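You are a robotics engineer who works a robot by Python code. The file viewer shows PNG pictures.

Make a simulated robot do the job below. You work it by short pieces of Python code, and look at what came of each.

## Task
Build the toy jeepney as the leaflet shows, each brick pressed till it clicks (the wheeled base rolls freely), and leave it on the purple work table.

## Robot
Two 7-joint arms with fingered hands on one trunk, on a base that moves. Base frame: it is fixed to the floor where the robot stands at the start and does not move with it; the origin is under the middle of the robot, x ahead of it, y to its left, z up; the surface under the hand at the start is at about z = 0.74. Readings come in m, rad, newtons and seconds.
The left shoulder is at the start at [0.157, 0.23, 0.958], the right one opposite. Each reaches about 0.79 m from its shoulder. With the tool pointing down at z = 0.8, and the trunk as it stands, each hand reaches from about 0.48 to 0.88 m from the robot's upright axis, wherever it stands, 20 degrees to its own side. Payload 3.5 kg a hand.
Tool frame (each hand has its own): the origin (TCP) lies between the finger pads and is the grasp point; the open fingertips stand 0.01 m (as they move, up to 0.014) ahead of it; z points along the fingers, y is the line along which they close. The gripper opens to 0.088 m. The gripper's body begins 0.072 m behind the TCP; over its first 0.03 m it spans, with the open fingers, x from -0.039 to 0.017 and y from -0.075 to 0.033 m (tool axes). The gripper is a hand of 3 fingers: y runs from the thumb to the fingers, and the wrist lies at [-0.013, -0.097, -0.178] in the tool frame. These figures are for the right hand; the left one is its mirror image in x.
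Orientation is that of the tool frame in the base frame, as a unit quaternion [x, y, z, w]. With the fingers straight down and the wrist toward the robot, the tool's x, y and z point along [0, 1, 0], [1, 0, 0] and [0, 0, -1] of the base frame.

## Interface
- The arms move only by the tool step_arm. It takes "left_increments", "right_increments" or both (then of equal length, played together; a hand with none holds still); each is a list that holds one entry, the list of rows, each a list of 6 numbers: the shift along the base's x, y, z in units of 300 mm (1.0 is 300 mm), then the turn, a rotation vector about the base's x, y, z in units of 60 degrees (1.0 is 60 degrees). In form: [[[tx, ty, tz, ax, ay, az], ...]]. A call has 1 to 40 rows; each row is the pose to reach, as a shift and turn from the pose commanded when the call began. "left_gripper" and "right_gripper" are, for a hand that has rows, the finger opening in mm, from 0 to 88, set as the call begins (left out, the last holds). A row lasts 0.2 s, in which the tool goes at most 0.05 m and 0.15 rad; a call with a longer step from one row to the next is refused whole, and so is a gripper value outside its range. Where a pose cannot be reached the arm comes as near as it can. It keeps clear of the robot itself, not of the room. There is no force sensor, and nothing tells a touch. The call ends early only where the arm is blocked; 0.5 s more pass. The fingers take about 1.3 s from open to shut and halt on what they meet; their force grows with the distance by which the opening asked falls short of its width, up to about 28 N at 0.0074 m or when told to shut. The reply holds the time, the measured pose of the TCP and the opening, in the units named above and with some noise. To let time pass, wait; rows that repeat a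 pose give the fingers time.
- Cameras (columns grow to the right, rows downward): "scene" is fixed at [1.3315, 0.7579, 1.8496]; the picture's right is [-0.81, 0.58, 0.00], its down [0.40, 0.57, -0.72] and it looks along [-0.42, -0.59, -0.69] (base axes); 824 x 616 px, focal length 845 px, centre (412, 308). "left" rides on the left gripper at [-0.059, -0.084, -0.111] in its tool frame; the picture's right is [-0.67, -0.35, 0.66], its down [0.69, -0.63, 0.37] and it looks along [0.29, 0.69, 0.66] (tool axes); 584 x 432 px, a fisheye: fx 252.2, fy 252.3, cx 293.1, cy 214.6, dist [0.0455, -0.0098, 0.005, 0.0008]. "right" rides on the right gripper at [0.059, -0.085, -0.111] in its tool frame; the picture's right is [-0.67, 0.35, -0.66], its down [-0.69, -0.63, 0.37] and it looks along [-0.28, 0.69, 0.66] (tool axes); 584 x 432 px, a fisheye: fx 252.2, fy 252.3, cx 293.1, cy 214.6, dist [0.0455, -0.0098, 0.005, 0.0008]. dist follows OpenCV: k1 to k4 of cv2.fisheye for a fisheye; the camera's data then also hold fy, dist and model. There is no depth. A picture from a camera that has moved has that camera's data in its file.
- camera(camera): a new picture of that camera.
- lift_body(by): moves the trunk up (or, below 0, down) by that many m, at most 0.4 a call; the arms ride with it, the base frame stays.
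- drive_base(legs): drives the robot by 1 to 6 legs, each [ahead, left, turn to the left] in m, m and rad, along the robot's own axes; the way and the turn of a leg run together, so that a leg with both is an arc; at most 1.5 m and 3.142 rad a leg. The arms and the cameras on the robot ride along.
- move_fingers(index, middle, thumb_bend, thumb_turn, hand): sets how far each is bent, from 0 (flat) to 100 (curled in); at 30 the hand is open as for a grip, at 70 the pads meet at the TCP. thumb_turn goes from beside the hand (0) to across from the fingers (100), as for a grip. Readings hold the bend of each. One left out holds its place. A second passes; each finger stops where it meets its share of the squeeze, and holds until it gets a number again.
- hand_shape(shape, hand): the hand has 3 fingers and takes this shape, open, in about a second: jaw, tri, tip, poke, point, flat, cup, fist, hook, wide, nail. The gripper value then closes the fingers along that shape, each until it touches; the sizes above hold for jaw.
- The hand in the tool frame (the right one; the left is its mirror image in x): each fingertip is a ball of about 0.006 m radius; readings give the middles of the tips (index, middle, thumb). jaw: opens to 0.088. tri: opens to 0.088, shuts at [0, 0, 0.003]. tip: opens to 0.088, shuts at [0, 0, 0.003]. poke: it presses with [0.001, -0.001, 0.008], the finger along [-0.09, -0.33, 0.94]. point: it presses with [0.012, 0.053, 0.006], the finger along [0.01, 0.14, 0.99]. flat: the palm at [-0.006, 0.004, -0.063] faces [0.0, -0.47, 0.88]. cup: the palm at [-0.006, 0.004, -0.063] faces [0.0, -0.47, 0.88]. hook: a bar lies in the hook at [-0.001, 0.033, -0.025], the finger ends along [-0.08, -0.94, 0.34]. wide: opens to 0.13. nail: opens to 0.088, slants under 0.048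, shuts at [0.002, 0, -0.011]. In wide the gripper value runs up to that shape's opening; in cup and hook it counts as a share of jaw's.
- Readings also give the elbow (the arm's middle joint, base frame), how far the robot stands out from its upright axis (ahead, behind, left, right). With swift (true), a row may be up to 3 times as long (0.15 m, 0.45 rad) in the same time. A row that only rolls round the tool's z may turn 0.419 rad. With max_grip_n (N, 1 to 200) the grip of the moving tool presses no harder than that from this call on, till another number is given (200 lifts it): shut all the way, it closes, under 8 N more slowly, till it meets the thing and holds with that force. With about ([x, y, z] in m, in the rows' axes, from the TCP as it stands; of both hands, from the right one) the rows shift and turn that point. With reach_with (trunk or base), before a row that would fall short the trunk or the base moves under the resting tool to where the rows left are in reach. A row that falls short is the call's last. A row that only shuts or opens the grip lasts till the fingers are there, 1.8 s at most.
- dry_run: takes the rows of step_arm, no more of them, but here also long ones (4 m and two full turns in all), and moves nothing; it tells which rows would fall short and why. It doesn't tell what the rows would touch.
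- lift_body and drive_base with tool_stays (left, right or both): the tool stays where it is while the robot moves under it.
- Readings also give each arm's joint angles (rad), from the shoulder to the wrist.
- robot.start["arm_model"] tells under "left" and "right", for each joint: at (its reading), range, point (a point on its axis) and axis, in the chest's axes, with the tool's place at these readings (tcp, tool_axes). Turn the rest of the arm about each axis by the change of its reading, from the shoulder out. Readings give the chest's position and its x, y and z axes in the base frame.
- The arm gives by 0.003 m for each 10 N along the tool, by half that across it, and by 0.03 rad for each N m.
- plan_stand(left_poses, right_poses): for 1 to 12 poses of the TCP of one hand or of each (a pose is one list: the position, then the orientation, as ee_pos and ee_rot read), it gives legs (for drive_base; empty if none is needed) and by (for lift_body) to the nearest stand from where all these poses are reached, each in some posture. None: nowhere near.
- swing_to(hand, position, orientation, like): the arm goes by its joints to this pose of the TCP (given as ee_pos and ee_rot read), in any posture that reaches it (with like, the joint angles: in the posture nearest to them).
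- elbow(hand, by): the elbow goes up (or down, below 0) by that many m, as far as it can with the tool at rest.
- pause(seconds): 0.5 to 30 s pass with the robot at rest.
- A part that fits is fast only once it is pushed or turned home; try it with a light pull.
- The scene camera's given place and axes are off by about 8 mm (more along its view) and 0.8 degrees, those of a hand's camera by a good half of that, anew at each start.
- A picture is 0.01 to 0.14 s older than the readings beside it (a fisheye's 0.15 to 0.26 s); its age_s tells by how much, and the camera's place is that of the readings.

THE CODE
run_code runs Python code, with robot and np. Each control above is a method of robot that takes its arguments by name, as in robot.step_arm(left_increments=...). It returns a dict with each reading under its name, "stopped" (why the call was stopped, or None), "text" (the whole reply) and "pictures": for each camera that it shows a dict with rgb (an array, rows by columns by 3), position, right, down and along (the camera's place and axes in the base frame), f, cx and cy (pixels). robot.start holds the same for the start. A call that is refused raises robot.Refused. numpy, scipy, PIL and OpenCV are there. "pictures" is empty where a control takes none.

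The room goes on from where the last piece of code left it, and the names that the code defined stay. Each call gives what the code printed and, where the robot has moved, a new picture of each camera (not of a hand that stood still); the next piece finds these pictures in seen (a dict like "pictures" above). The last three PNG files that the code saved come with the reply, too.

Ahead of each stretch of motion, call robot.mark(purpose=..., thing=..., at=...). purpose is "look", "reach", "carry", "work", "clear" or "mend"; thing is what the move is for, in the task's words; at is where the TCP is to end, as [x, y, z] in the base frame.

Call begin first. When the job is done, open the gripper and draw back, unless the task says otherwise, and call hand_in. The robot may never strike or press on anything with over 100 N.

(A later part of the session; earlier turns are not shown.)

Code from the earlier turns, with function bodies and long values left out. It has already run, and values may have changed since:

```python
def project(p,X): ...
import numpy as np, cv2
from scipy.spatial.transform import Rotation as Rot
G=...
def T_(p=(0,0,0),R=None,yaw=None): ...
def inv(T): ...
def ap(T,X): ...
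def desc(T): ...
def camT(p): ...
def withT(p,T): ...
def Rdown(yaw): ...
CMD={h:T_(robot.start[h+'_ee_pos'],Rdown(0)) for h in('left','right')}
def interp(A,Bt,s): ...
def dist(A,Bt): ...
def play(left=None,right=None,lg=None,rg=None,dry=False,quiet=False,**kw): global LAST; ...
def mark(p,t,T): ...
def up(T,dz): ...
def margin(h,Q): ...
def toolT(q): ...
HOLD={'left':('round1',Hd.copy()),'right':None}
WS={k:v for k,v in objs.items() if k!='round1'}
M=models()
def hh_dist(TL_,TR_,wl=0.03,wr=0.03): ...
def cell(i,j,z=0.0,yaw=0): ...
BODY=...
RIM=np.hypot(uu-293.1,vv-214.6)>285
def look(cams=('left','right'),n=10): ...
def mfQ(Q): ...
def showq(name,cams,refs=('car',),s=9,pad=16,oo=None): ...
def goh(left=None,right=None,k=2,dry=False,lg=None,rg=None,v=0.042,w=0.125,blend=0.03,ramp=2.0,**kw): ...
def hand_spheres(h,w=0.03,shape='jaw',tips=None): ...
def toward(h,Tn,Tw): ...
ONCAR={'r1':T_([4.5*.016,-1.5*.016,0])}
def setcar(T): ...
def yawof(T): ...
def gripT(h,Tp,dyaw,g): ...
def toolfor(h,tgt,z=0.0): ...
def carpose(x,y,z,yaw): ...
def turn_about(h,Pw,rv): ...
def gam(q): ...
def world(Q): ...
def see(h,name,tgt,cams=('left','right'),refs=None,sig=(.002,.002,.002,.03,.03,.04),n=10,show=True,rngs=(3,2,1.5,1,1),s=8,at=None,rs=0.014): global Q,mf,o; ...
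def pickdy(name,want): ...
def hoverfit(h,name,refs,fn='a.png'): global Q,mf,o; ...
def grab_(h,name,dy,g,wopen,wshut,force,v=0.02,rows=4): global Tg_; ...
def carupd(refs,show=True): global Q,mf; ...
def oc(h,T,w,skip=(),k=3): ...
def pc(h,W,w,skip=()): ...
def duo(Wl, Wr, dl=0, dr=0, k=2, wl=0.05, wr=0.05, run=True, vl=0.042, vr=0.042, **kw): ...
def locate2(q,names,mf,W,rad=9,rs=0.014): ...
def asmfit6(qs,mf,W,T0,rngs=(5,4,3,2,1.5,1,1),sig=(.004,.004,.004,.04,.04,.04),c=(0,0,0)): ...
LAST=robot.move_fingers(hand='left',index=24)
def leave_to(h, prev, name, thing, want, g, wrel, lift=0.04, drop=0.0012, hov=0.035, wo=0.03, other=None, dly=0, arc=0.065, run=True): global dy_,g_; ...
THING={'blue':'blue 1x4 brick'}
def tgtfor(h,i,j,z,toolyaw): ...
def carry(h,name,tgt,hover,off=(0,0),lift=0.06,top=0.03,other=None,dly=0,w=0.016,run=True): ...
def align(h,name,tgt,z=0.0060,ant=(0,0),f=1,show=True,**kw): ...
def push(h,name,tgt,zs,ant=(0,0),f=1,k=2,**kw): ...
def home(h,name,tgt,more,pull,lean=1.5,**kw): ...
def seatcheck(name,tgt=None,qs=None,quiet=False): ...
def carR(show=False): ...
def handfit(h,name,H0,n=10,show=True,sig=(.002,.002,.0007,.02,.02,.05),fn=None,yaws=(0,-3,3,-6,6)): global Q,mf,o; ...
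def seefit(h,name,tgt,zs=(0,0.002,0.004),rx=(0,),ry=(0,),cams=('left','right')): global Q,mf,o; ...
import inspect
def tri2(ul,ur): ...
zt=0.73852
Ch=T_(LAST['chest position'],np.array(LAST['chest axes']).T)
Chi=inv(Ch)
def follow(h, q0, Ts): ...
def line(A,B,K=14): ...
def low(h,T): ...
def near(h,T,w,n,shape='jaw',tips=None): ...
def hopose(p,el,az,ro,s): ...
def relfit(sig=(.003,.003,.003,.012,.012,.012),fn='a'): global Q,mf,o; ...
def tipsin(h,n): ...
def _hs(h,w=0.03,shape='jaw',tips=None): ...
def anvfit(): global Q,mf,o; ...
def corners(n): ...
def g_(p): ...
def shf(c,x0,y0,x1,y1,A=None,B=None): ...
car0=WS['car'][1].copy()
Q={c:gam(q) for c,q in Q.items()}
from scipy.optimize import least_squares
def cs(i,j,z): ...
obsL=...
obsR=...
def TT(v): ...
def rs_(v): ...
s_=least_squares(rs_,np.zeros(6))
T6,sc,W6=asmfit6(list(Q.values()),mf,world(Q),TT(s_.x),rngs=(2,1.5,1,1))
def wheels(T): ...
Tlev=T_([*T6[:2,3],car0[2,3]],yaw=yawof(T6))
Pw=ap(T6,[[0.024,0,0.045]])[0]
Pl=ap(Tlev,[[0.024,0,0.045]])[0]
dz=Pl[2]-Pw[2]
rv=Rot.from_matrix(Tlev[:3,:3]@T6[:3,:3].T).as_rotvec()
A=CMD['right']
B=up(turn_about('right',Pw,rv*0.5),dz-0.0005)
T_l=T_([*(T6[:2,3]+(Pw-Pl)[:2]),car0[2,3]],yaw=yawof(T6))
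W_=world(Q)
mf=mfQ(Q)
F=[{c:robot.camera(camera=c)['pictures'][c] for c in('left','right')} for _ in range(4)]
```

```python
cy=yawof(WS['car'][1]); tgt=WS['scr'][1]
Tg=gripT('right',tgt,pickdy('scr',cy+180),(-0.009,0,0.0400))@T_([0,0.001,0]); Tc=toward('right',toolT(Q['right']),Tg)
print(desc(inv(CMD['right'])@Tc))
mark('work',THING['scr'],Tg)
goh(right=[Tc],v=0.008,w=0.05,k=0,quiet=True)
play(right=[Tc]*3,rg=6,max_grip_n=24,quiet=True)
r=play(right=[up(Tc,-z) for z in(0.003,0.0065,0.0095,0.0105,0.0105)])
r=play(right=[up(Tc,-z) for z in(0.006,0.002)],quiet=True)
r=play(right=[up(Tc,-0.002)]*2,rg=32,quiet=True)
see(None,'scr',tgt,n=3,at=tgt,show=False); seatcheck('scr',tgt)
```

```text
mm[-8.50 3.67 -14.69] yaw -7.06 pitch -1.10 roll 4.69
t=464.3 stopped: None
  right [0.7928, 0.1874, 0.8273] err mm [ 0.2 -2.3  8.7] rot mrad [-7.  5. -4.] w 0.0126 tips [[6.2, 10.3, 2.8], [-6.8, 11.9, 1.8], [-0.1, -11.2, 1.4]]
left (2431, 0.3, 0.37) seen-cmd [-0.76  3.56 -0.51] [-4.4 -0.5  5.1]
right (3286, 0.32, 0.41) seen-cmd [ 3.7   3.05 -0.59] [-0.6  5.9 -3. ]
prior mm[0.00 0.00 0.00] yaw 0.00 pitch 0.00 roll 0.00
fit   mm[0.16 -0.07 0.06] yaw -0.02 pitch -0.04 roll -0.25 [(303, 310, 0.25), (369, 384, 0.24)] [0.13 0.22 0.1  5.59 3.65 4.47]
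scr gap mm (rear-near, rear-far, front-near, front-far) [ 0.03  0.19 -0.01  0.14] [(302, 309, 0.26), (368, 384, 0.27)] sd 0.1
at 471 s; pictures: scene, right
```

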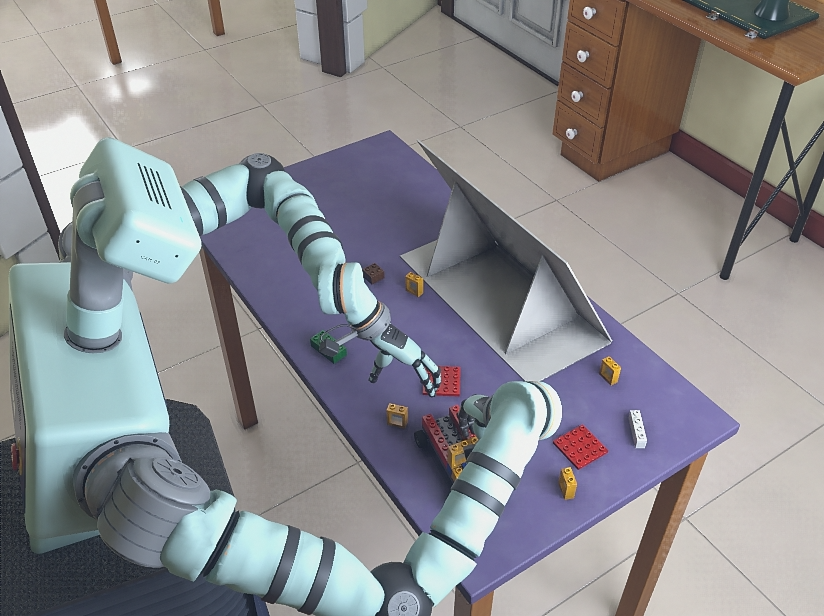

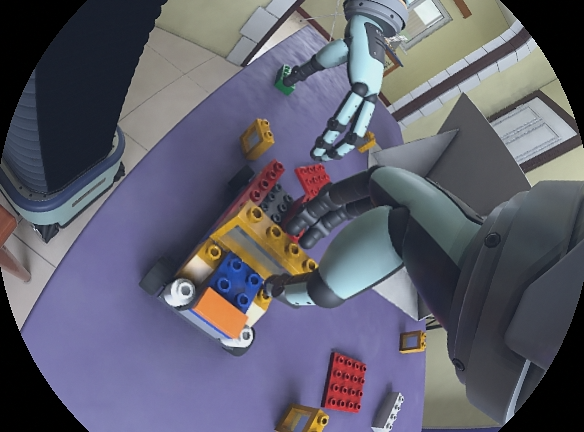

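```python
TC={c:inv(toolT(Q[c]))@camT(Q[c]) for c in Q}; QT={c:Q[c] for c in Q}
def fake(c,T): return withT(QT[c],T@TC[c])
def visible(c,To,Tw,P,w,ww,skip=()):
    h2='left' if c=='right' else 'right'; q=fake(c,To); uv=project(q,P); ok=(uv[:,0]>12)&(uv[:,0]<572)&(uv[:,1]>8)&(uv[:,1]<424); d=P-q['position']; L=np.linalg.norm(d,axis=1); d=d/L[:,None]
    ok&=d@q['along']>0.55; iu=np.clip(uv.round().astype(int),0,[583,431]); ok&=~(BODY[c]|RIM)[iu[:,1],iu[:,0]]
    for hh,T,w_ in((c,To,w),(h2,Tw,ww)):
        S,R=hand_spheres(hh,w_); S=ap(T,S)
        if hh==c: S,R=S[:-7],R[:-7]
        v=S-q['position']; t=d@v.T; ok&=~(((v*v).sum(1)[None]-t*t<(R+0.003)[None]**2)&(t>0)&(t<L[:,None])).any(1)
    for n in ONCAR:
        if n in skip: continue
        e=M[WS[n][0]]['dim']; Ti=inv(WS[n][1]); a=ap(Ti,[q['position']])[0]; dd=d@Ti[:3,:3].T; t0=(np.array([-e[0]/2,-e[1]/2,0])-a)/dd; t1=(np.array([e[0]/2,e[1]/2,e[2]])-a)/dd
        tn=np.minimum(t0,t1).max(1); tf=np.maximum(t0,t1).min(1); ok&=~((tn<tf)&(tn<L-0.02))
    return ok,q
def observer(c,jobs,w=0.03,ww=0.03,keep=(),gap=0.018,N=2500,cost=1.0,box=((-0.2,0.2),(-0.12,0.15),(0.02,0.12)),yaws=None,top=5):
    # jobs: (tool pose of the working hand, target pose of the part, model); keep: other poses of the working hand to stay clear of
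    h2='left' if c=='right' else 'right'; rg=np.random.default_rng(0); out=[]; yaws=yaws or ((150,265) if c=='right' else (75,200))
    for k in range(N):
        v=[rg.uniform(*b) for b in box]+[rg.uniform(*yaws)]; To=carpose(*v)
        if k==0: To=CMD[c]; v=[*ap(inv(WS['car'][1]),[To[:3,3]])[0],yawof(To)-90]
        sc=0
        for Tw,Tp,mn in jobs:
            e=M[mn]['dim']; P=ap(Tp,[[x*e[0]/2,y*e[1]/2,z*e[2]] for x in(-1,0,1) for y in(-1,1) for z in(0,0.5,1)]); ok,q=visible(c,To,Tw,P,w,ww)
            if ok.mean()<0.55: sc=None; break
            A=np.zeros((3,3))
            for p,f in((q['position'],ok.mean()),((Tw@TC[h2])[:3,3],0.8)):
                d=Tp[:3,3]-p; L=np.linalg.norm(d); d/=L; A+=f*(np.eye(3)-np.outer(d,d))/L**2
            sc=max(sc,np.sqrt(np.linalg.eigvalsh(np.linalg.inv(A)[:2,:2])[-1]))
        if sc is None: continue
        g=min(hh_dist(*((To,T,w,ww) if c=='left' else (T,To,ww,w))) for T in[up(j[0],z) for j in jobs for z in(0,0.03,0.06)]+list(keep))
        if g<gap or oc(c,To,w)[0][0]<12: continue
        dd=dist(CMD[c],To); out.append((sc+cost*(0.25*dd[0]+0.035*dd[1]),sc,g,v,To))
    out.sort(key=lambda x:x[0]); res=[]
    global Ch,Chi
    Ch=T_(LAST['chest position'],np.array(LAST['chest axes']).T); Chi=inv(Ch)
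    qq,e,el=follow(c,np.array(LAST[c+'_joint angles']),np.array([line(CMD[c],x[4],8) for x in out[:60]]))
    for k,x in enumerate(out[:60]):
        if e[k]<2e-3 and margin(c,qq[k]).min()>0.1 and len(res)<top: res.append(x[4]); print('%.3f sd %.3f gap %d'%(x[0],x[1],x[2]*1000),np.round(x[3],3),qq[k,-1].round(1))
    return res
carupd({'right':['winA','winC','roofB','white','winD']},show=False); cy=yawof(WS['car'][1])
def wjob(i,j): return (T_(cell(i,j,0.0192+0.0395)[:3,3],Rdown(cy+90)),cell(i,j,0.0192),'win')
TgA=gripT('left',WS['winA'][1],pickdy('winA',217),(0,0,0.0395))
obs=observer('right',[wjob(0.5,3),wjob(0.5,0)],keep=[TgA,up(TgA,0.03),up(TgA,0.07)])
```

```text
right (1390, 0.27, 0.35) seen-cmd [ 3.56  1.83 -0.09]
car moved mm[-1.47 -0.09 0.00] yaw 0.10 pitch 0.00 roll 0.00 [0.03 0.04 0.66]
mm[798.71 163.79 769.66] yaw 77.28 pitch 0.00 roll 0.00
0.234 sd 0.192 gap 26 [-9.60000e-02  1.14000e-01  5.60000e-02  2.61813e+02] [ 1.6  0.3 -0.4  0.4  1.9 -1.8 -0.7]
0.240 sd 0.201 gap 31 [-6.40000e-02  1.22000e-01  2.90000e-02  2.61448e+02] [ 1.7  0.3 -0.4  0.2  1.9 -1.8 -0.9]
0.258 sd 0.220 gap 29 [-5.40000e-02  1.17000e-01  2.30000e-02  2.50622e+02] [ 1.4  0.4 -0.4  0.7  1.8 -1.7 -0.6]
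0.267 sd 0.221 gap 35 [-5.50000e-02  1.25000e-01  4.80000e-02  2.39665e+02] [ 1.4  0.5 -0.4  0.9  1.8 -1.7 -0.3]
0.267 sd 0.226 gap 40 [-3.70000e-02  1.26000e-01  2.40000e-02  2.44611e+02] [ 1.4  0.4 -0.4  0.8  1.8 -1.7 -0.5]
at 477 s; pictures: none, as the robot has not moved
```

```python
for n in('winA','winB','winC','winD'): THING[n]='yellow window 1x2x2'
Ro=carpose(-0.05,0.117,0.035,248); dy_=pickdy('winA',217); Hv=up(TgA,0.026)
Wr=[up(CMD['right'],0.04),up(Ro,0.05),Ro]; Wl=[up(Hv,0.012),Hv]
print(pc('right',Wr,0.032),pc('left',Wl,0.06),oc('left',TgA,0.032,['winA']))
r=duo(Wl,Wr,wl=0.05,wr=0.032,run=False)
if 'every row is in reach' in r['text']:
    mark('reach',THING['winA'],TgA); r=duo(Wl,Wr,wl=0.05,wr=0.032,lg=31)
    look_src=inspect.getsource(look).replace("q=snapw(c,n)","q=snapw(c,min(n,NPIC))"); NPIC=3; exec(look_src)
    hoverfit('left','winA',['roofA','green','winB','brown'])
```

```text
[('scr', 8), ('bplate', 19), ('tile', 23), ('red1', 62)] [('winA', 30), ('red2', 31), ('red1', 45), ('car', 48)] [(30, 'car'), (39, 'red2'), (53, 'roofA')]
rows 15 hand gap 71
every row is in reach
left fingertips at the last pose, as now bent (base frame): [[0.786, 0.011, 0.803], [0.795, 0.0, 0.802], [0.869, 0.067, 0.804]]
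right fingertips at the last pose, as now bent (base frame): [[0.672, 0.118, 0.802], [0.658, 0.123, 0.801], [0.682, 0.162, 0.803]]
rows 15 hand gap 71
t=484.1 stopped: None
  left [0.83, 0.0356, 0.8047] err mm [-0.3  1.2  0.7] rot mrad [ 2. -1.  0.] w 0.0289 tips [[-6.4, 21.6, 3.0], [7.3, 21.4, 4.0], [-0.7, -21.9, 3.8]]
  right [0.6736, 0.1411, 0.8045] err mm [ 0.   0.3 -0.2] rot mrad [-4. -1.  2.] w 0.032 tips [[6.9, 22.5, 2.7], [-8.0, 22.1, 3.4], [0.6, -23.4, 1.7]]
[2.388, 0.243, -2.061, 1.6, 2.196, -1.58, 3.03] [1.426, 0.461, -0.436, 0.843, 1.855, -1.742, -0.461]
left (1307, 0.37, 0.35) seen-cmd [-0.17  2.08 -0.44] [3.6 0.7 1.8]
winA moved mm[0.10 -0.11 0.00] yaw -0.75 pitch 0.00 roll 0.00 [(232, 242, 0.22)] [ 0.12  0.12  0.    0.    0.   11.71]
at 484 s; pictures: scene, right, left, a.png
```

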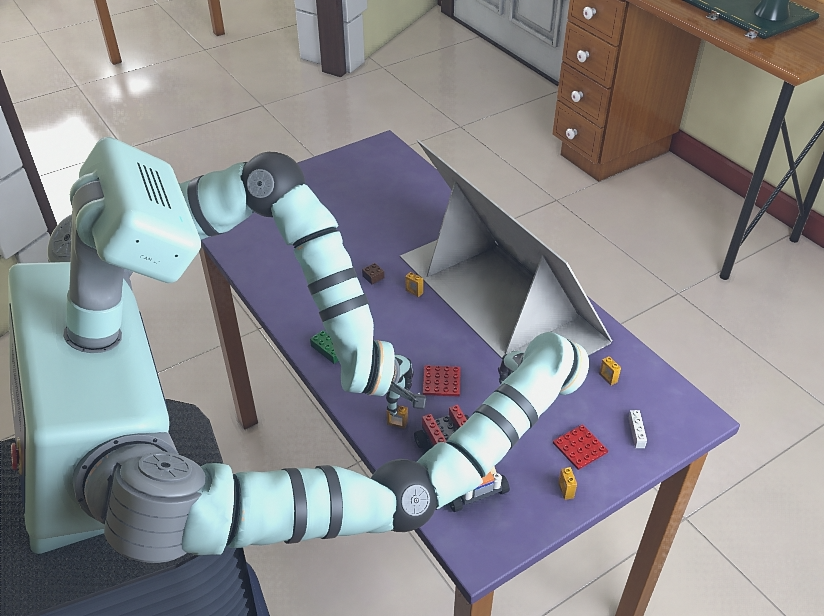

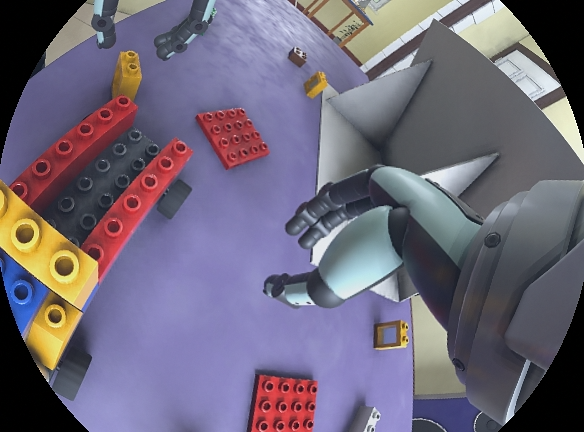

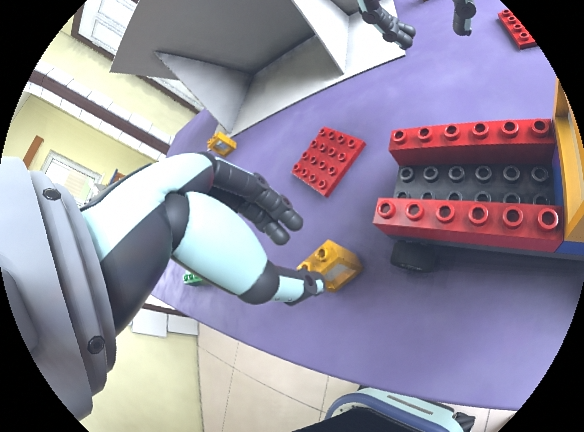

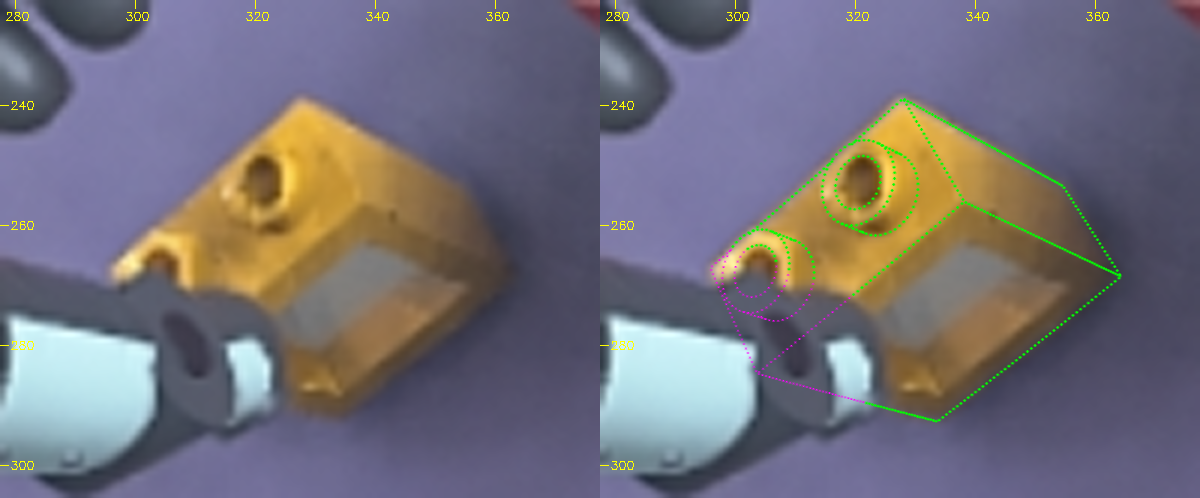

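```python
r=grab_('left','winA',dy_,(0,0,0.0391),None,6,12,v=0.012)
def tipsH(h): return (ap(inv(HOLD[h][1]),np.array(LAST[h+'_fingertips']))*1000).round(1)
print(tipsH('left'))
Q,mf=look(('left',),3); Q={c:gam(q) for c,q in Q.items()}; Q['left']=locate2(Q['left'],['car','red1','red2','roofA'],mf,world(Q),rs=0.006); print('TCP over table',(toolT(Q['left'])[2,3]-zt)*1000)
```

```text
t=486.9 stopped: None
  left [0.8291, 0.0338, 0.7786] err mm [-1.4  1.6  0.5] rot mrad [ 1. -3. -4.] w 0.0103 tips [[-7.1, 12.1, 2.5], [6.3, 11.2, 2.9], [0.0, -12.1, 3.3]]
left winA in hand mm[0.39 0.15 39.16] yaw -1.19 pitch 0.26 roll -178.94 0.42 [(233, 237, 0.17)] [0.25 0.34 0.52 7.13 5.72 9.95]
[[ -7.6 -11.1  36.9]
 [  5.8 -10.5  36.4]
 [  0.   12.9  35.6]]
TCP over table 38.18499763532712
at 487 s; pictures: scene, left, c.png
```

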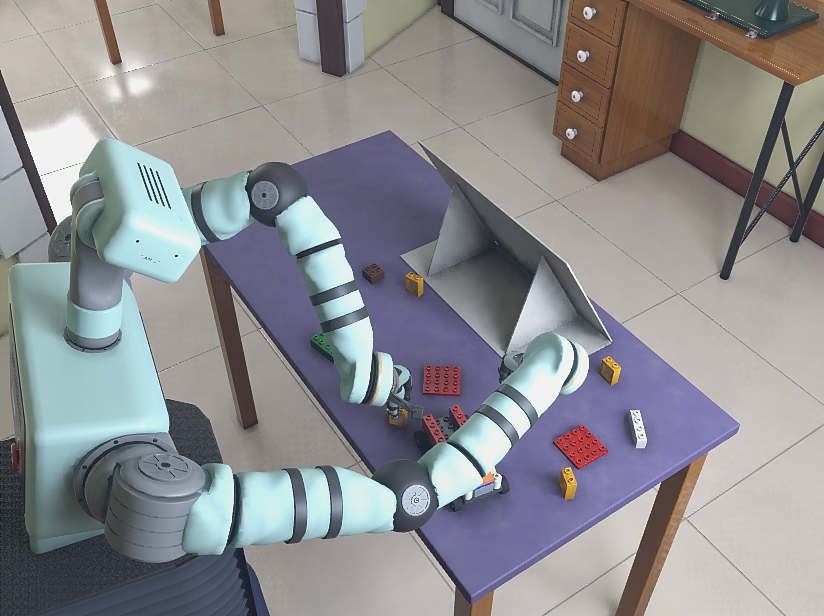

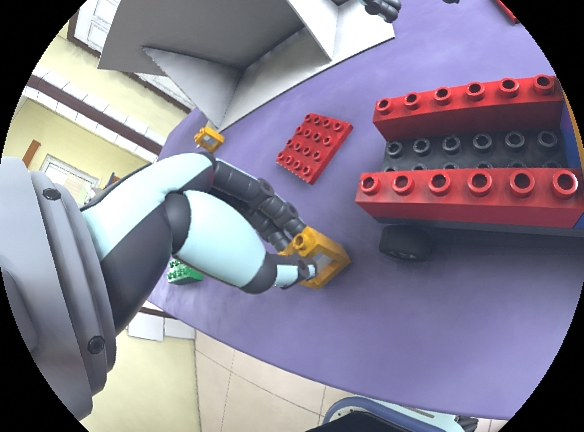

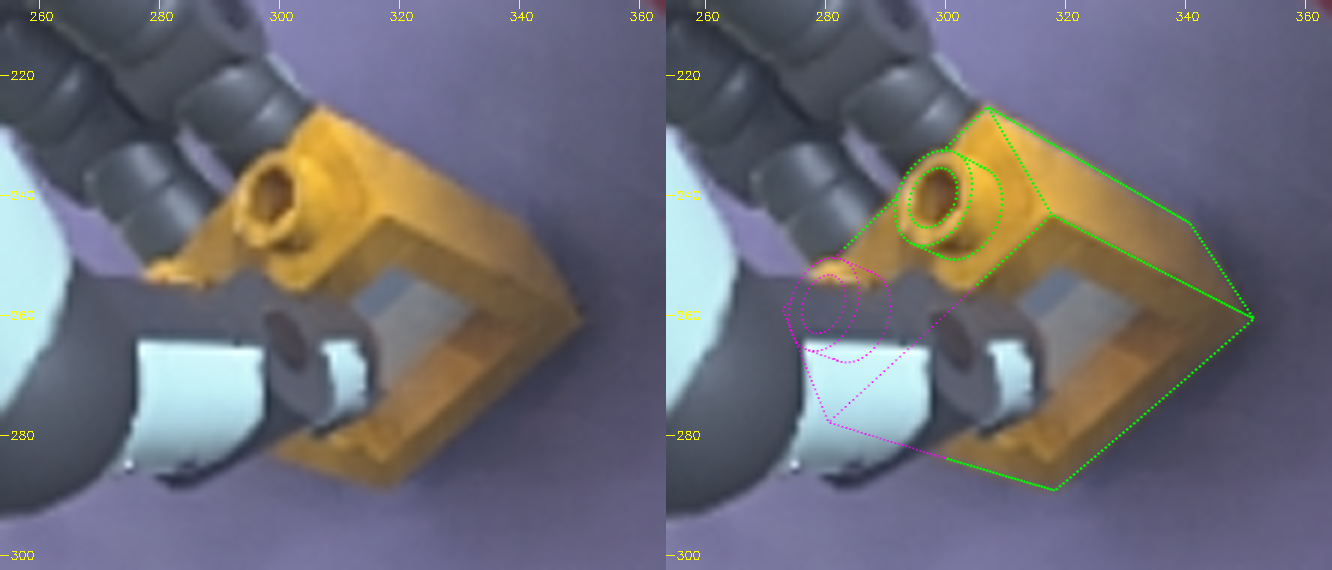

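```python
tgt=tgtfor('left',0.5,3,0.0192,cy+90); print(desc(tgt),desc(toolfor('left',tgt)))
r=carry('left','winA',tgt,0.011,lift=0.072,top=0.012)
if r: see('left','winA',tgt,sig=(.002,.002,.002,.05,.05,.05))
```

```text
mm[761.21 106.64 788.86] yaw -102.72 pitch 0.00 roll 0.00 mm[762.12 106.65 828.01] yaw -103.91 pitch 0.24 roll 178.93
held [('red1', 6.4), ('red2', 21.8), ('car', 25.6), ('scr', 64.4)] hand [('car', 33), ('red1', 38), ('red2', 40), ('roofA', 57)]
hand gap 24
every row is in reach
t=489.6 stopped: None
  left [0.7608, 0.1065, 0.8391] err mm [-1.3 -0.2  0.1] rot mrad [ 2.  2. -1.] w 0.0109 tips [[-8.0, 11.7, 3.0], [6.3, 11.2, 2.9], [-1.5, -11.9, 2.2]]
[2.215, 0.421, -1.85, 1.508, 1.593, -1.246, 2.068]
left (4134, 0.26, 0.45) seen-cmd [-1.59  0.69 -2.  ] [-0.2 -0.7 -0.4]
right (3671, 0.31, 0.5) seen-cmd [ 2.52  0.51 -1.61] [ 2.5 -0.4  3. ]
prior mm[-0.32 -1.67 9.00] yaw -0.02 pitch -0.00 roll 0.04
fit   mm[-1.30 -0.91 9.85] yaw 2.45 pitch -0.21 roll 0.08 [(241, 242, 0.23), (356, 367, 0.24)] [0.12 0.1  0.1  2.98 3.82 4.6 ]
in hand mm[-0.60 -0.58 38.30] yaw -3.66 pitch 0.51 roll -178.91
at 490 s; pictures: scene, left, a.png, b.png
```

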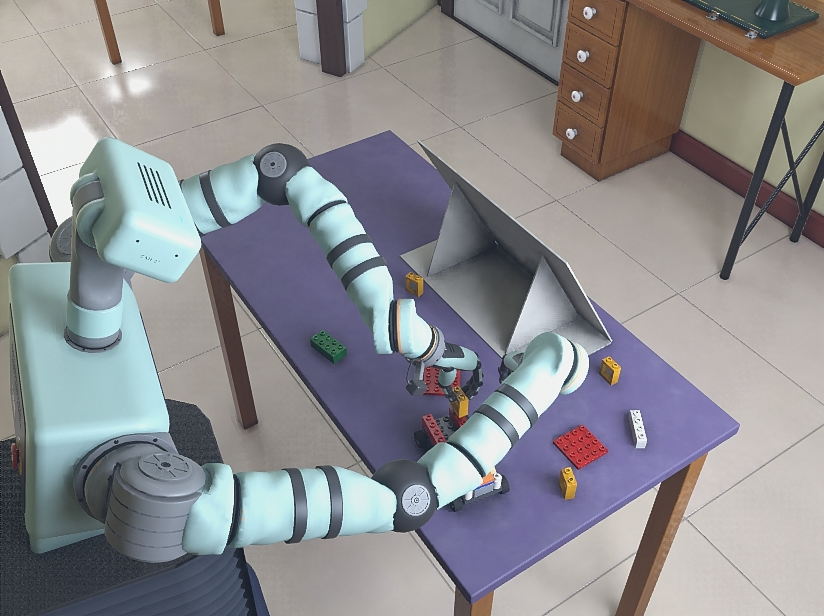

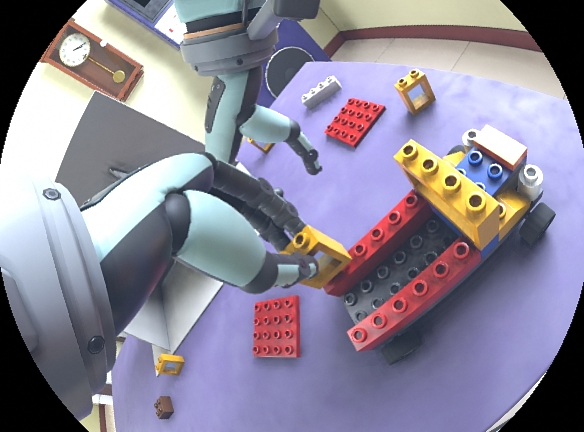

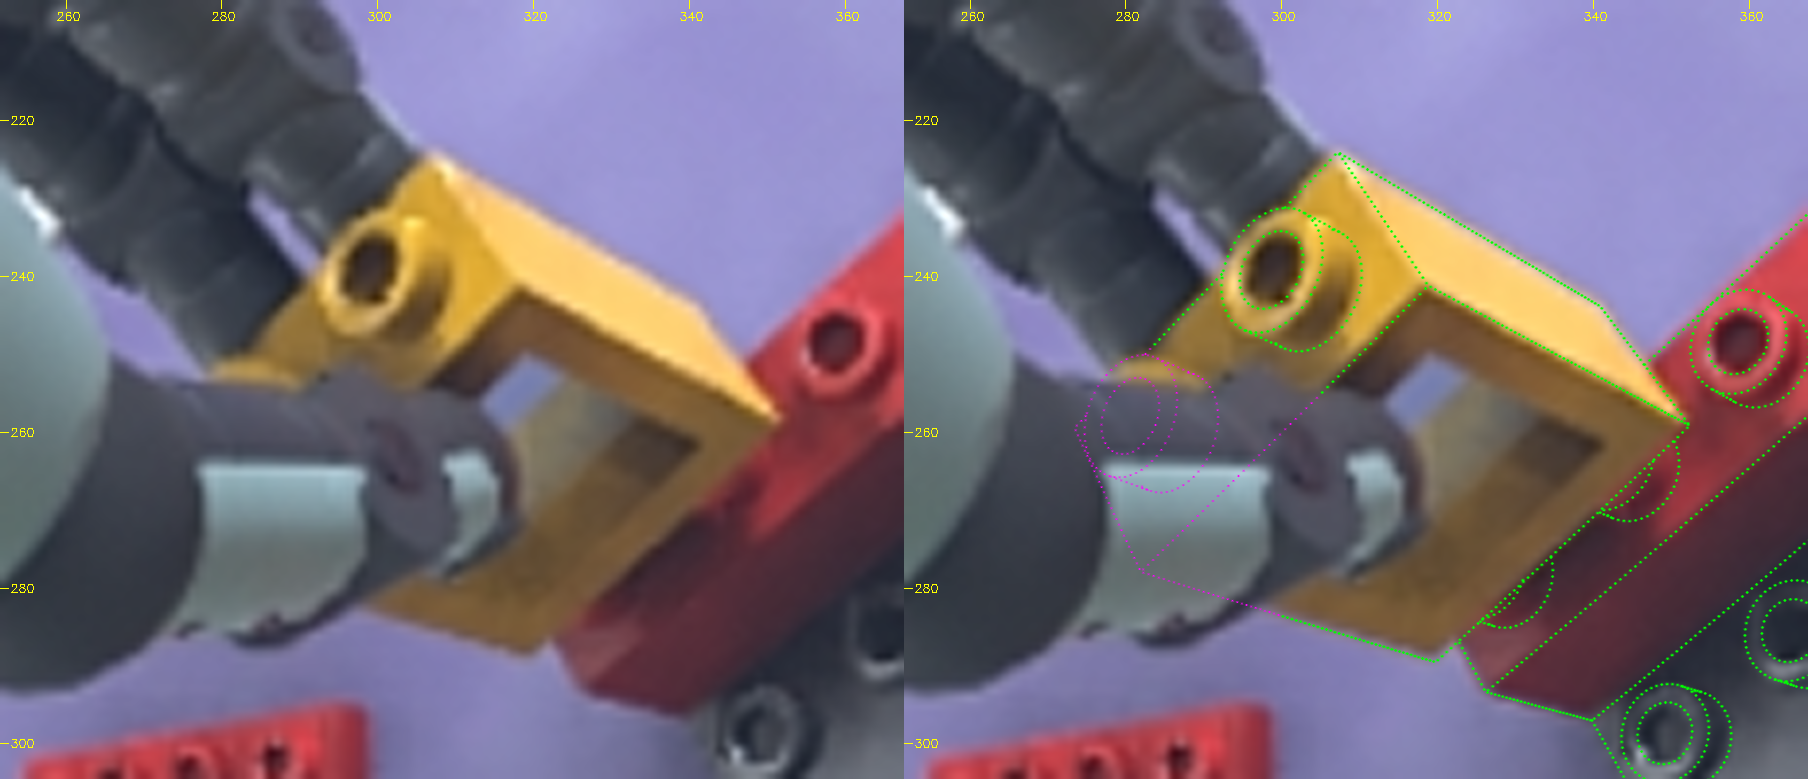

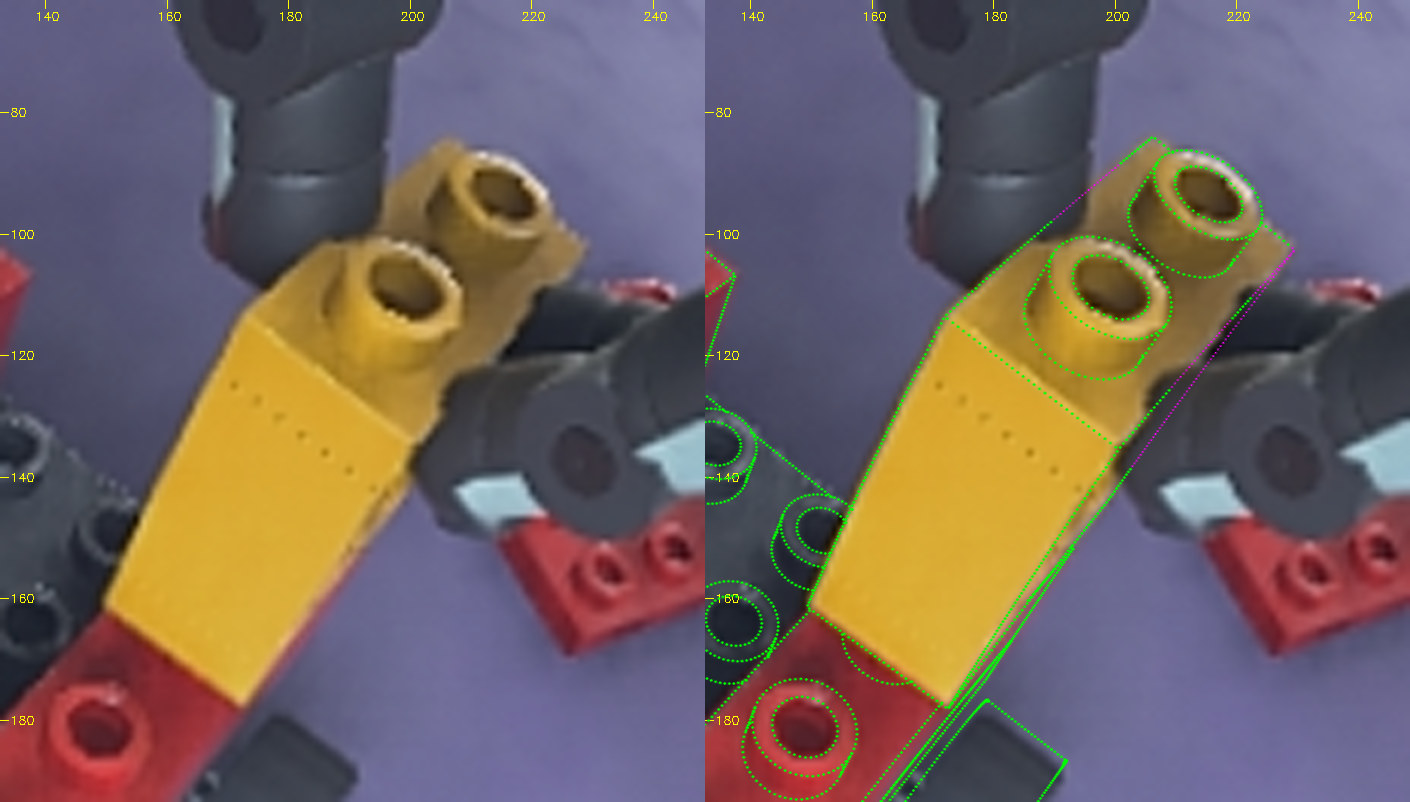

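```python
align('left','winA',tgt,z=0.0062,ant=(-0.0005,0),f=1,show=False)
```

```text
left (4093, 0.26, 0.45) seen-cmd [-1.45  1.38 -1.91] [-4.6 -1.5  2.1]
right (3681, 0.32, 0.5) seen-cmd [ 2.63  0.43 -1.46] [ 2.3 -0.3  3.1]
prior mm[-1.05 0.05 6.29] yaw 0.14 pitch -0.23 roll 0.10
fit   mm[-0.98 -0.07 6.40] yaw 0.22 pitch -0.19 roll -0.24 [(239, 241, 0.23), (344, 352, 0.24)] [0.12 0.11 0.1  3.09 4.12 4.58]
in hand mm[-0.53 -0.46 38.19] yaw -3.74 pitch 0.48 roll -179.26
at 491 s; pictures: scene, left
```

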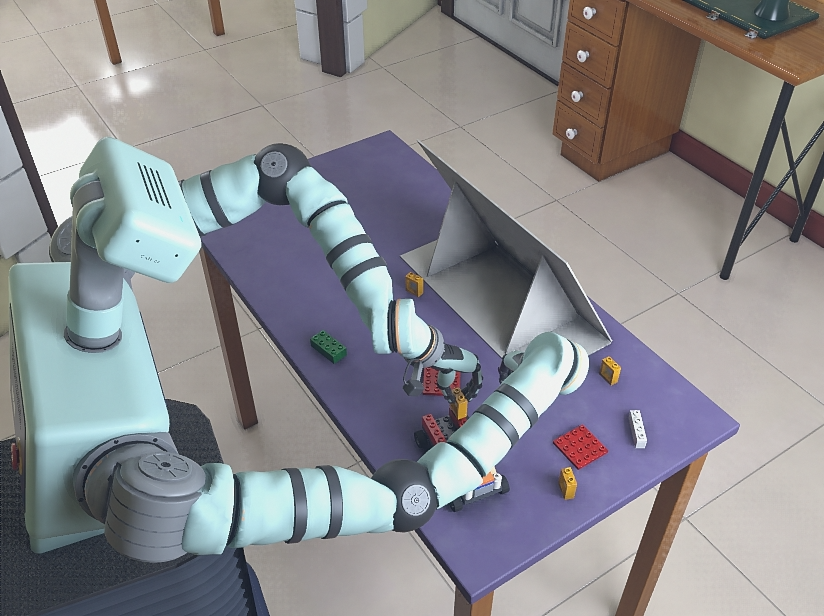

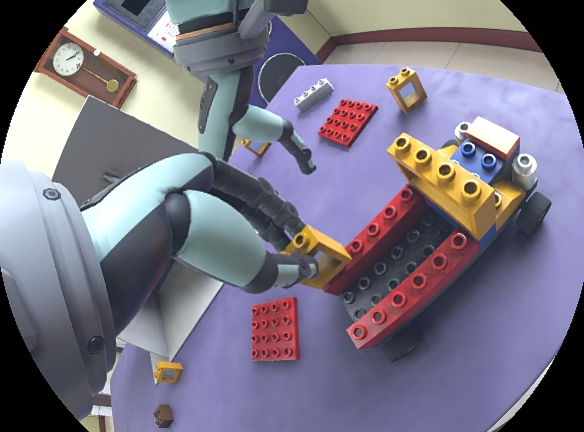

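```python
mark('work',THING['winA'],toolfor('left',tgt))
r=push('left','winA',tgt,[0.0059,0.0053,0.004,0.002,-0.0005],f=0.5,k=1)
seefit('left','winA',tgt,zs=(0.001,0.0028,0.0046)); print(corners('winA'),tipsH('left'))
```

```text
t=491.8 stopped: None
  left [0.7615, 0.1064, 0.8328] err mm [-1.1  1.9  4.3] rot mrad [-2.  2.  6.] w 0.0104 tips [[-7.2, 11.5, 3.0], [6.3, 11.2, 2.9], [0.2, -12.2, 2.9]]
left (4102, 0.26, 0.45) seen-cmd [-1.02  1.45  2.22] [-4.3  2.3  6.4]
right (3608, 0.34, 0.5) seen-cmd [ 3.06  1.07 -1.32] [ 2.7 -0.6  3.3]
fit   mm[0.67 -0.63 4.15] yaw -1.51 pitch -0.63 roll -1.66 1.06 [(233, 239, 0.21), (344, 348, 0.3)]
in hand mm[0.33 0.38 37.68] yaw -1.98 pitch 0.95 roll 179.43
[[-15.3  -8.    4.2]
 [-14.9   7.6   3.7]
 [ 16.3  -8.8   4.5]
 [ 16.7   6.7   4.1]] [[ -7.3 -11.2  34.7]
 [  6.2 -11.4  34.6]
 [  0.9  12.2  34.9]]
at 492 s; pictures: scene, left, a.png, b.png
```

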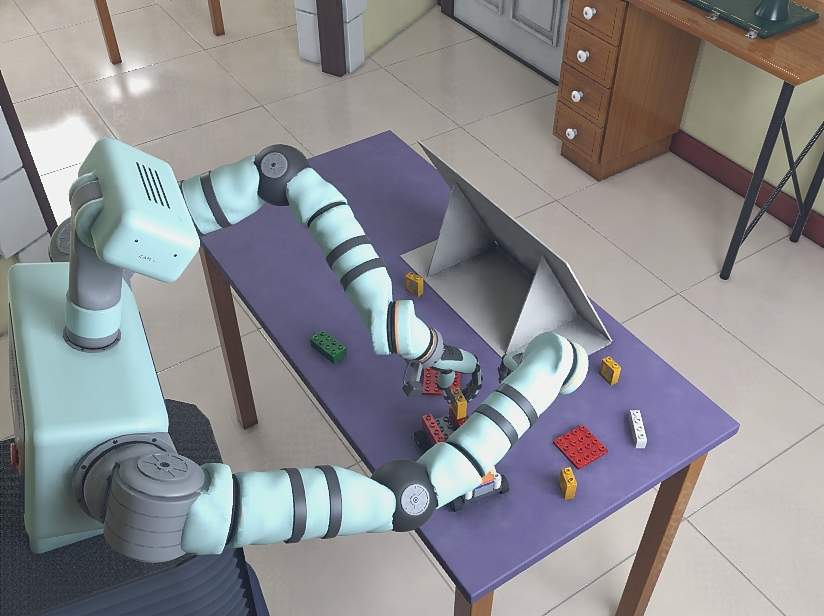

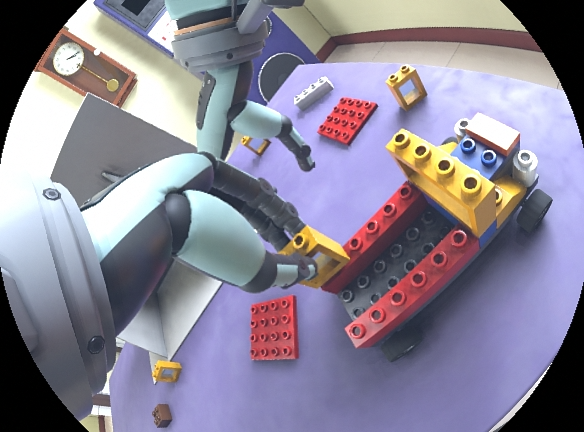

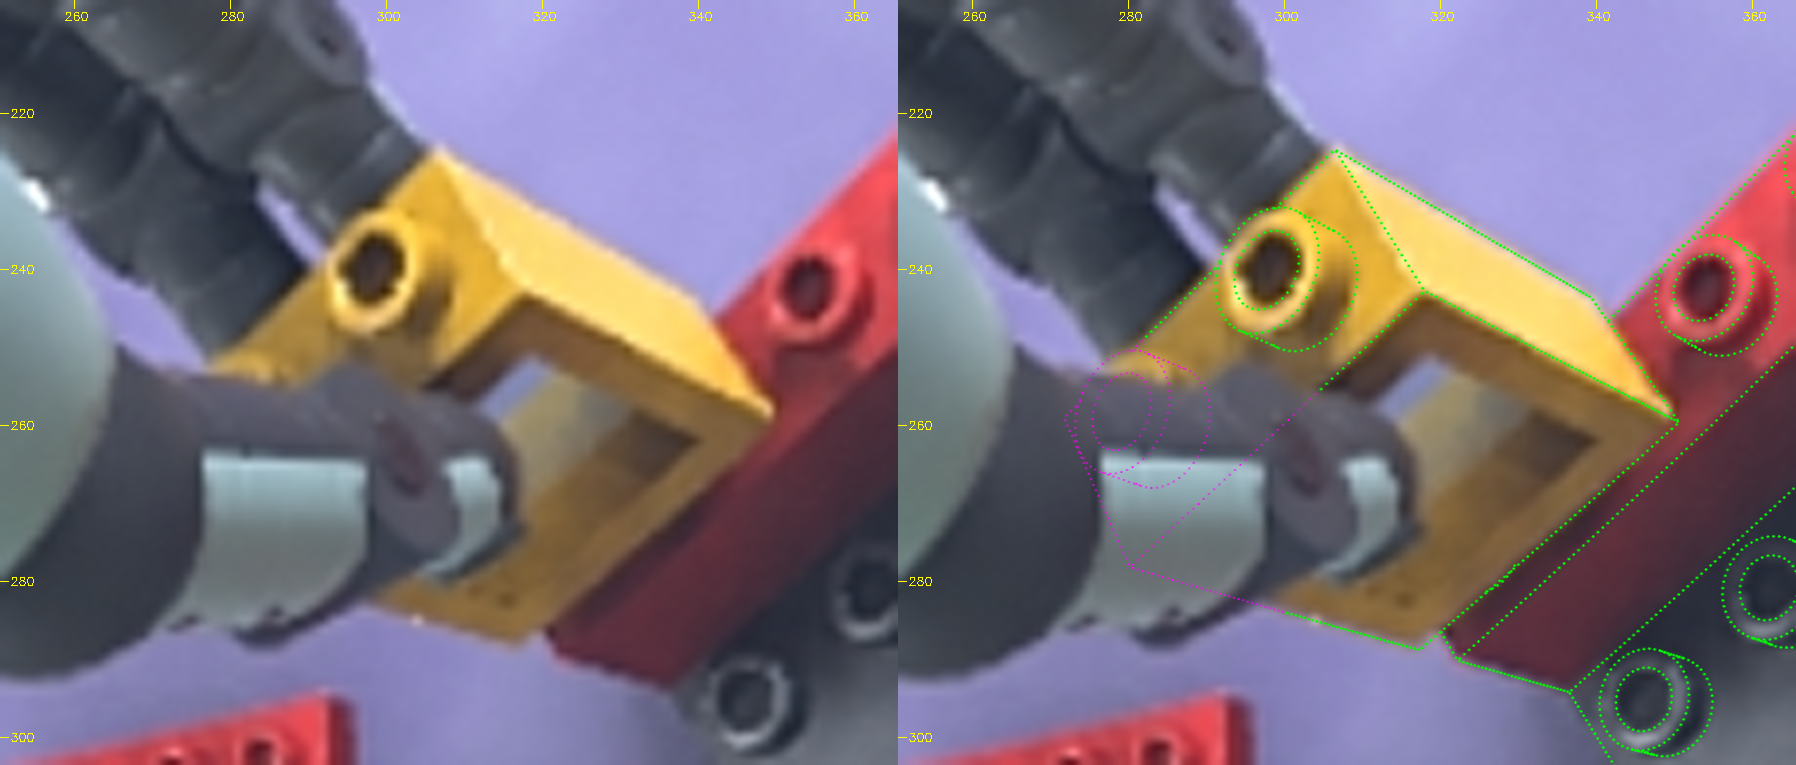

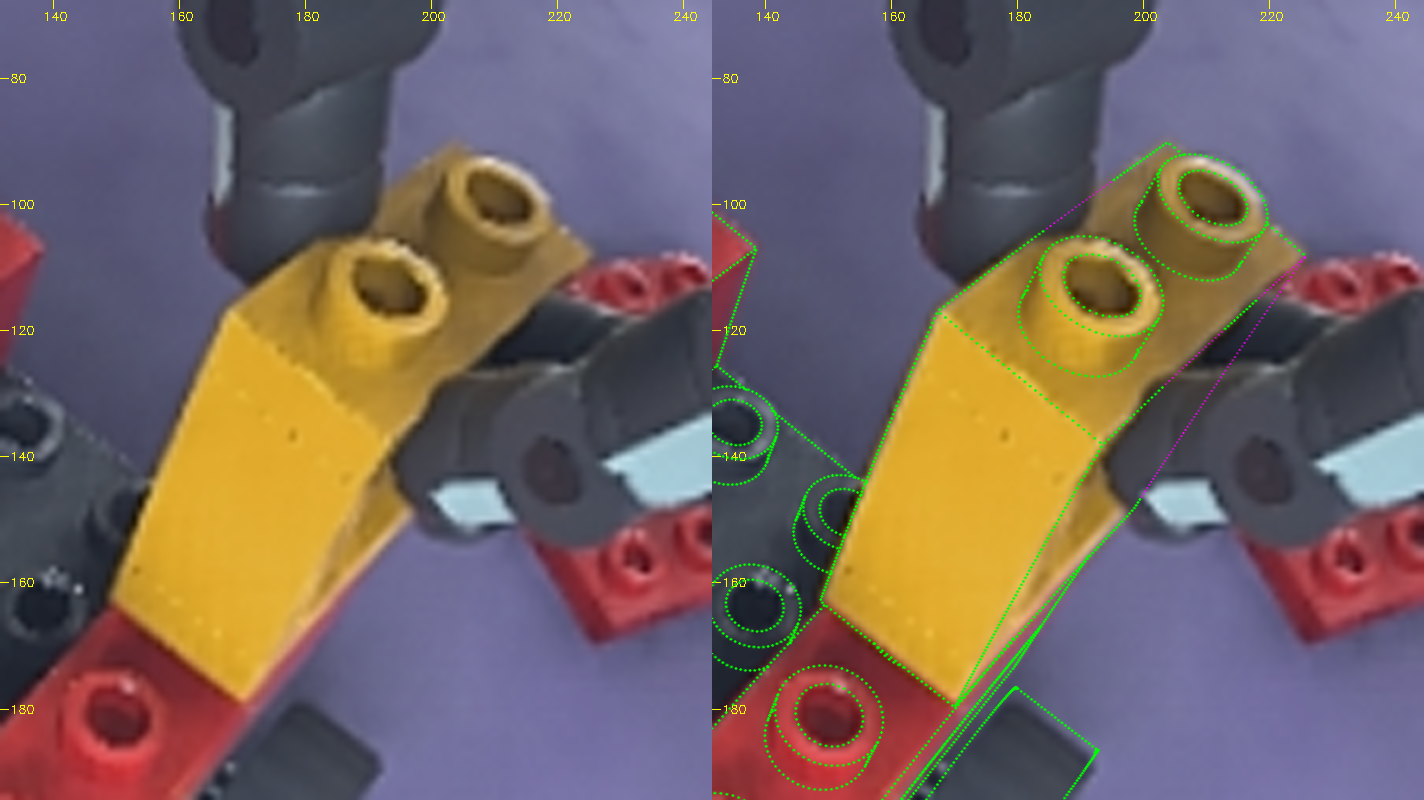

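```python
def realign(h,name,tgt,efree,z=0.0056,dzh=0.0004):
    H=HOLD[h][1].copy(); H[2,3]+=dzh; Tw=up(tgt,z)@inv(H); A=CMD[h]; B=T_(Tw[:3,3]-np.array(efree[:3])/1000,Rot.from_rotvec(-np.array(efree[3:])/1000).as_matrix()@Tw[:3,:3])
    m=A.copy(); m[2,3]=B[2,3]; play(**{h:[m,B,B,B]},quiet=True); see(h,name,tgt,show=False)
realign('left','winA',tgt,[-1.45,1.38,-1.91,-4.6,-1.5,2.1])
```

```text
left (4104, 0.25, 0.45) seen-cmd [-0.47  1.68 -1.82] [-1.6 -1.   2.1]
right (3611, 0.34, 0.5) seen-cmd [ 2.59  1.13 -1.41] [ 3.1 -0.4  3.2]
prior mm[-0.61 0.84 6.09] yaw -0.00 pitch 0.16 roll -0.07
fit   mm[-1.03 0.84 5.37] yaw -0.10 pitch 1.10 roll -0.29 [(233, 239, 0.21), (348, 350, 0.26)] [0.13 0.1  0.1  3.03 4.23 4.59]
in hand mm[-0.08 0.41 38.42] yaw -1.86 pitch 0.00 roll 179.21
at 493 s; pictures: scene
```

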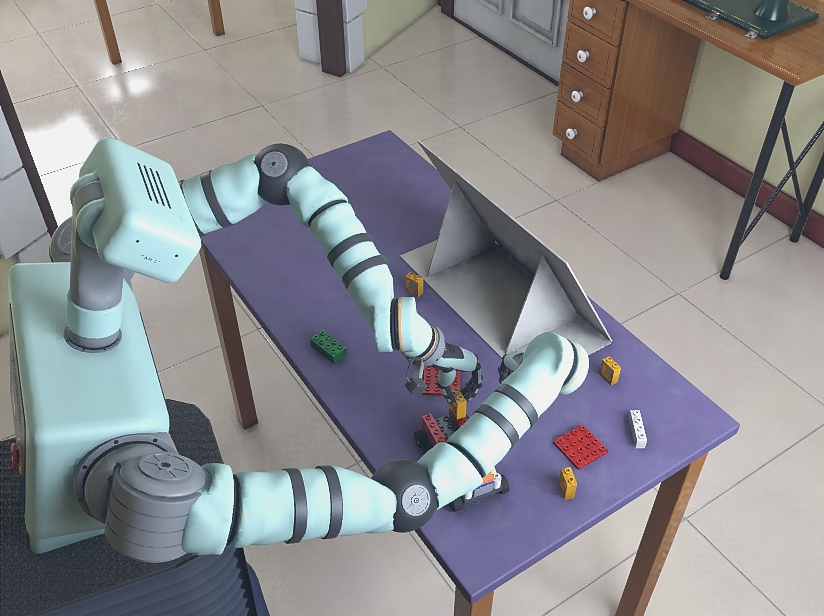

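```python
align('left','winA',tgt,z=0.0051,f=0.3,show=False)
```

```text
left (4077, 0.27, 0.45) seen-cmd [-0.66  1.32 -1.33] [ 3.8 -0.8  0.7]
right (3632, 0.33, 0.49) seen-cmd [ 2.82  1.16 -1.27] [ 2.5 -0.1  3.2]
prior mm[0.20 -0.15 5.59] yaw -0.08 pitch 1.07 roll -0.28
fit   mm[-0.20 0.22 5.76] yaw 0.07 pitch 1.51 roll 0.59 [(239, 240, 0.22), (347, 351, 0.25)] [0.13 0.1  0.1  3.04 4.21 4.63]
in hand mm[-0.49 0.04 38.26] yaw -2.01 pitch -0.44 roll -179.93
at 493 s; pictures: scene
```

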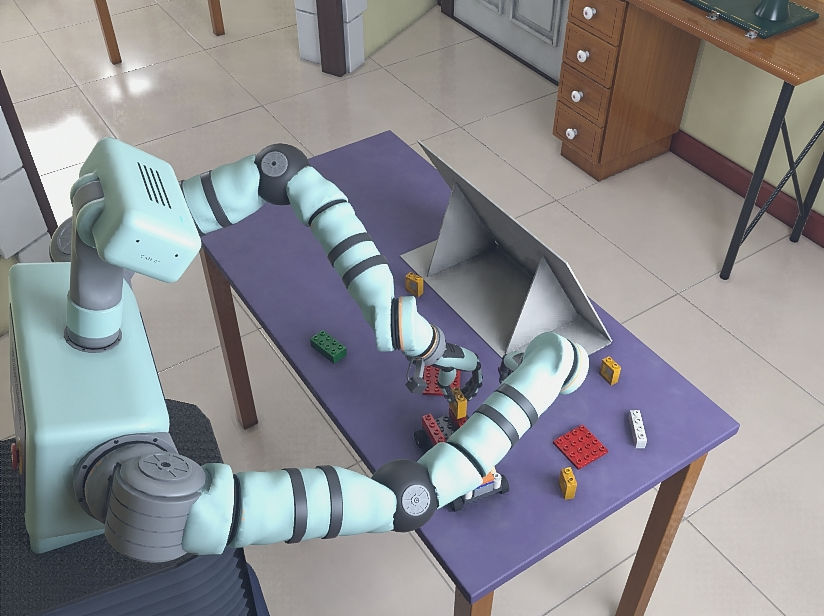

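```python
r=push('left','winA',tgt,[0.0046,0.003,0.001,-0.0005],ant=(-0.0001,0.0001),f=0.3,k=1)
seefit('left','winA',tgt,zs=(0.001,0.0028,0.0046)); print(corners('winA'),tipsH('left'))
```

```text
t=494.5 stopped: None
  left [0.7598, 0.1073, 0.8305] err mm [-1.8  2.7  2.6] rot mrad [ 6. -1. -3.] w 0.0108 tips [[-8.0, 11.4, 3.2], [6.3, 11.2, 2.9], [0.2, -12.2, 2.9]]
left (4159, 0.26, 0.44) seen-cmd [-1.37  1.6   1.39] [ 3.8 -0.4  1.6]
right (3601, 0.35, 0.51) seen-cmd [ 3.12  0.96 -1.05] [2.9 0.1 3. ]
fit   mm[0.18 -0.12 2.87] yaw -0.05 pitch 0.32 roll 1.29 1.01 [(237, 240, 0.21), (343, 345, 0.24)]
in hand mm[-0.12 -0.53 37.61] yaw -1.91 pitch 0.29 roll -179.02
[[-15.6  -7.9   2.8]
 [-15.6   7.7   3.1]
 [ 16.   -7.9   2.6]
 [ 16.    7.7   3. ]] [[ -8.1 -11.1  34.6]
 [  6.2 -11.3  34.9]
 [  0.9  12.2  34.5]]
at 495 s; pictures: scene, left, a.png, b.png
```

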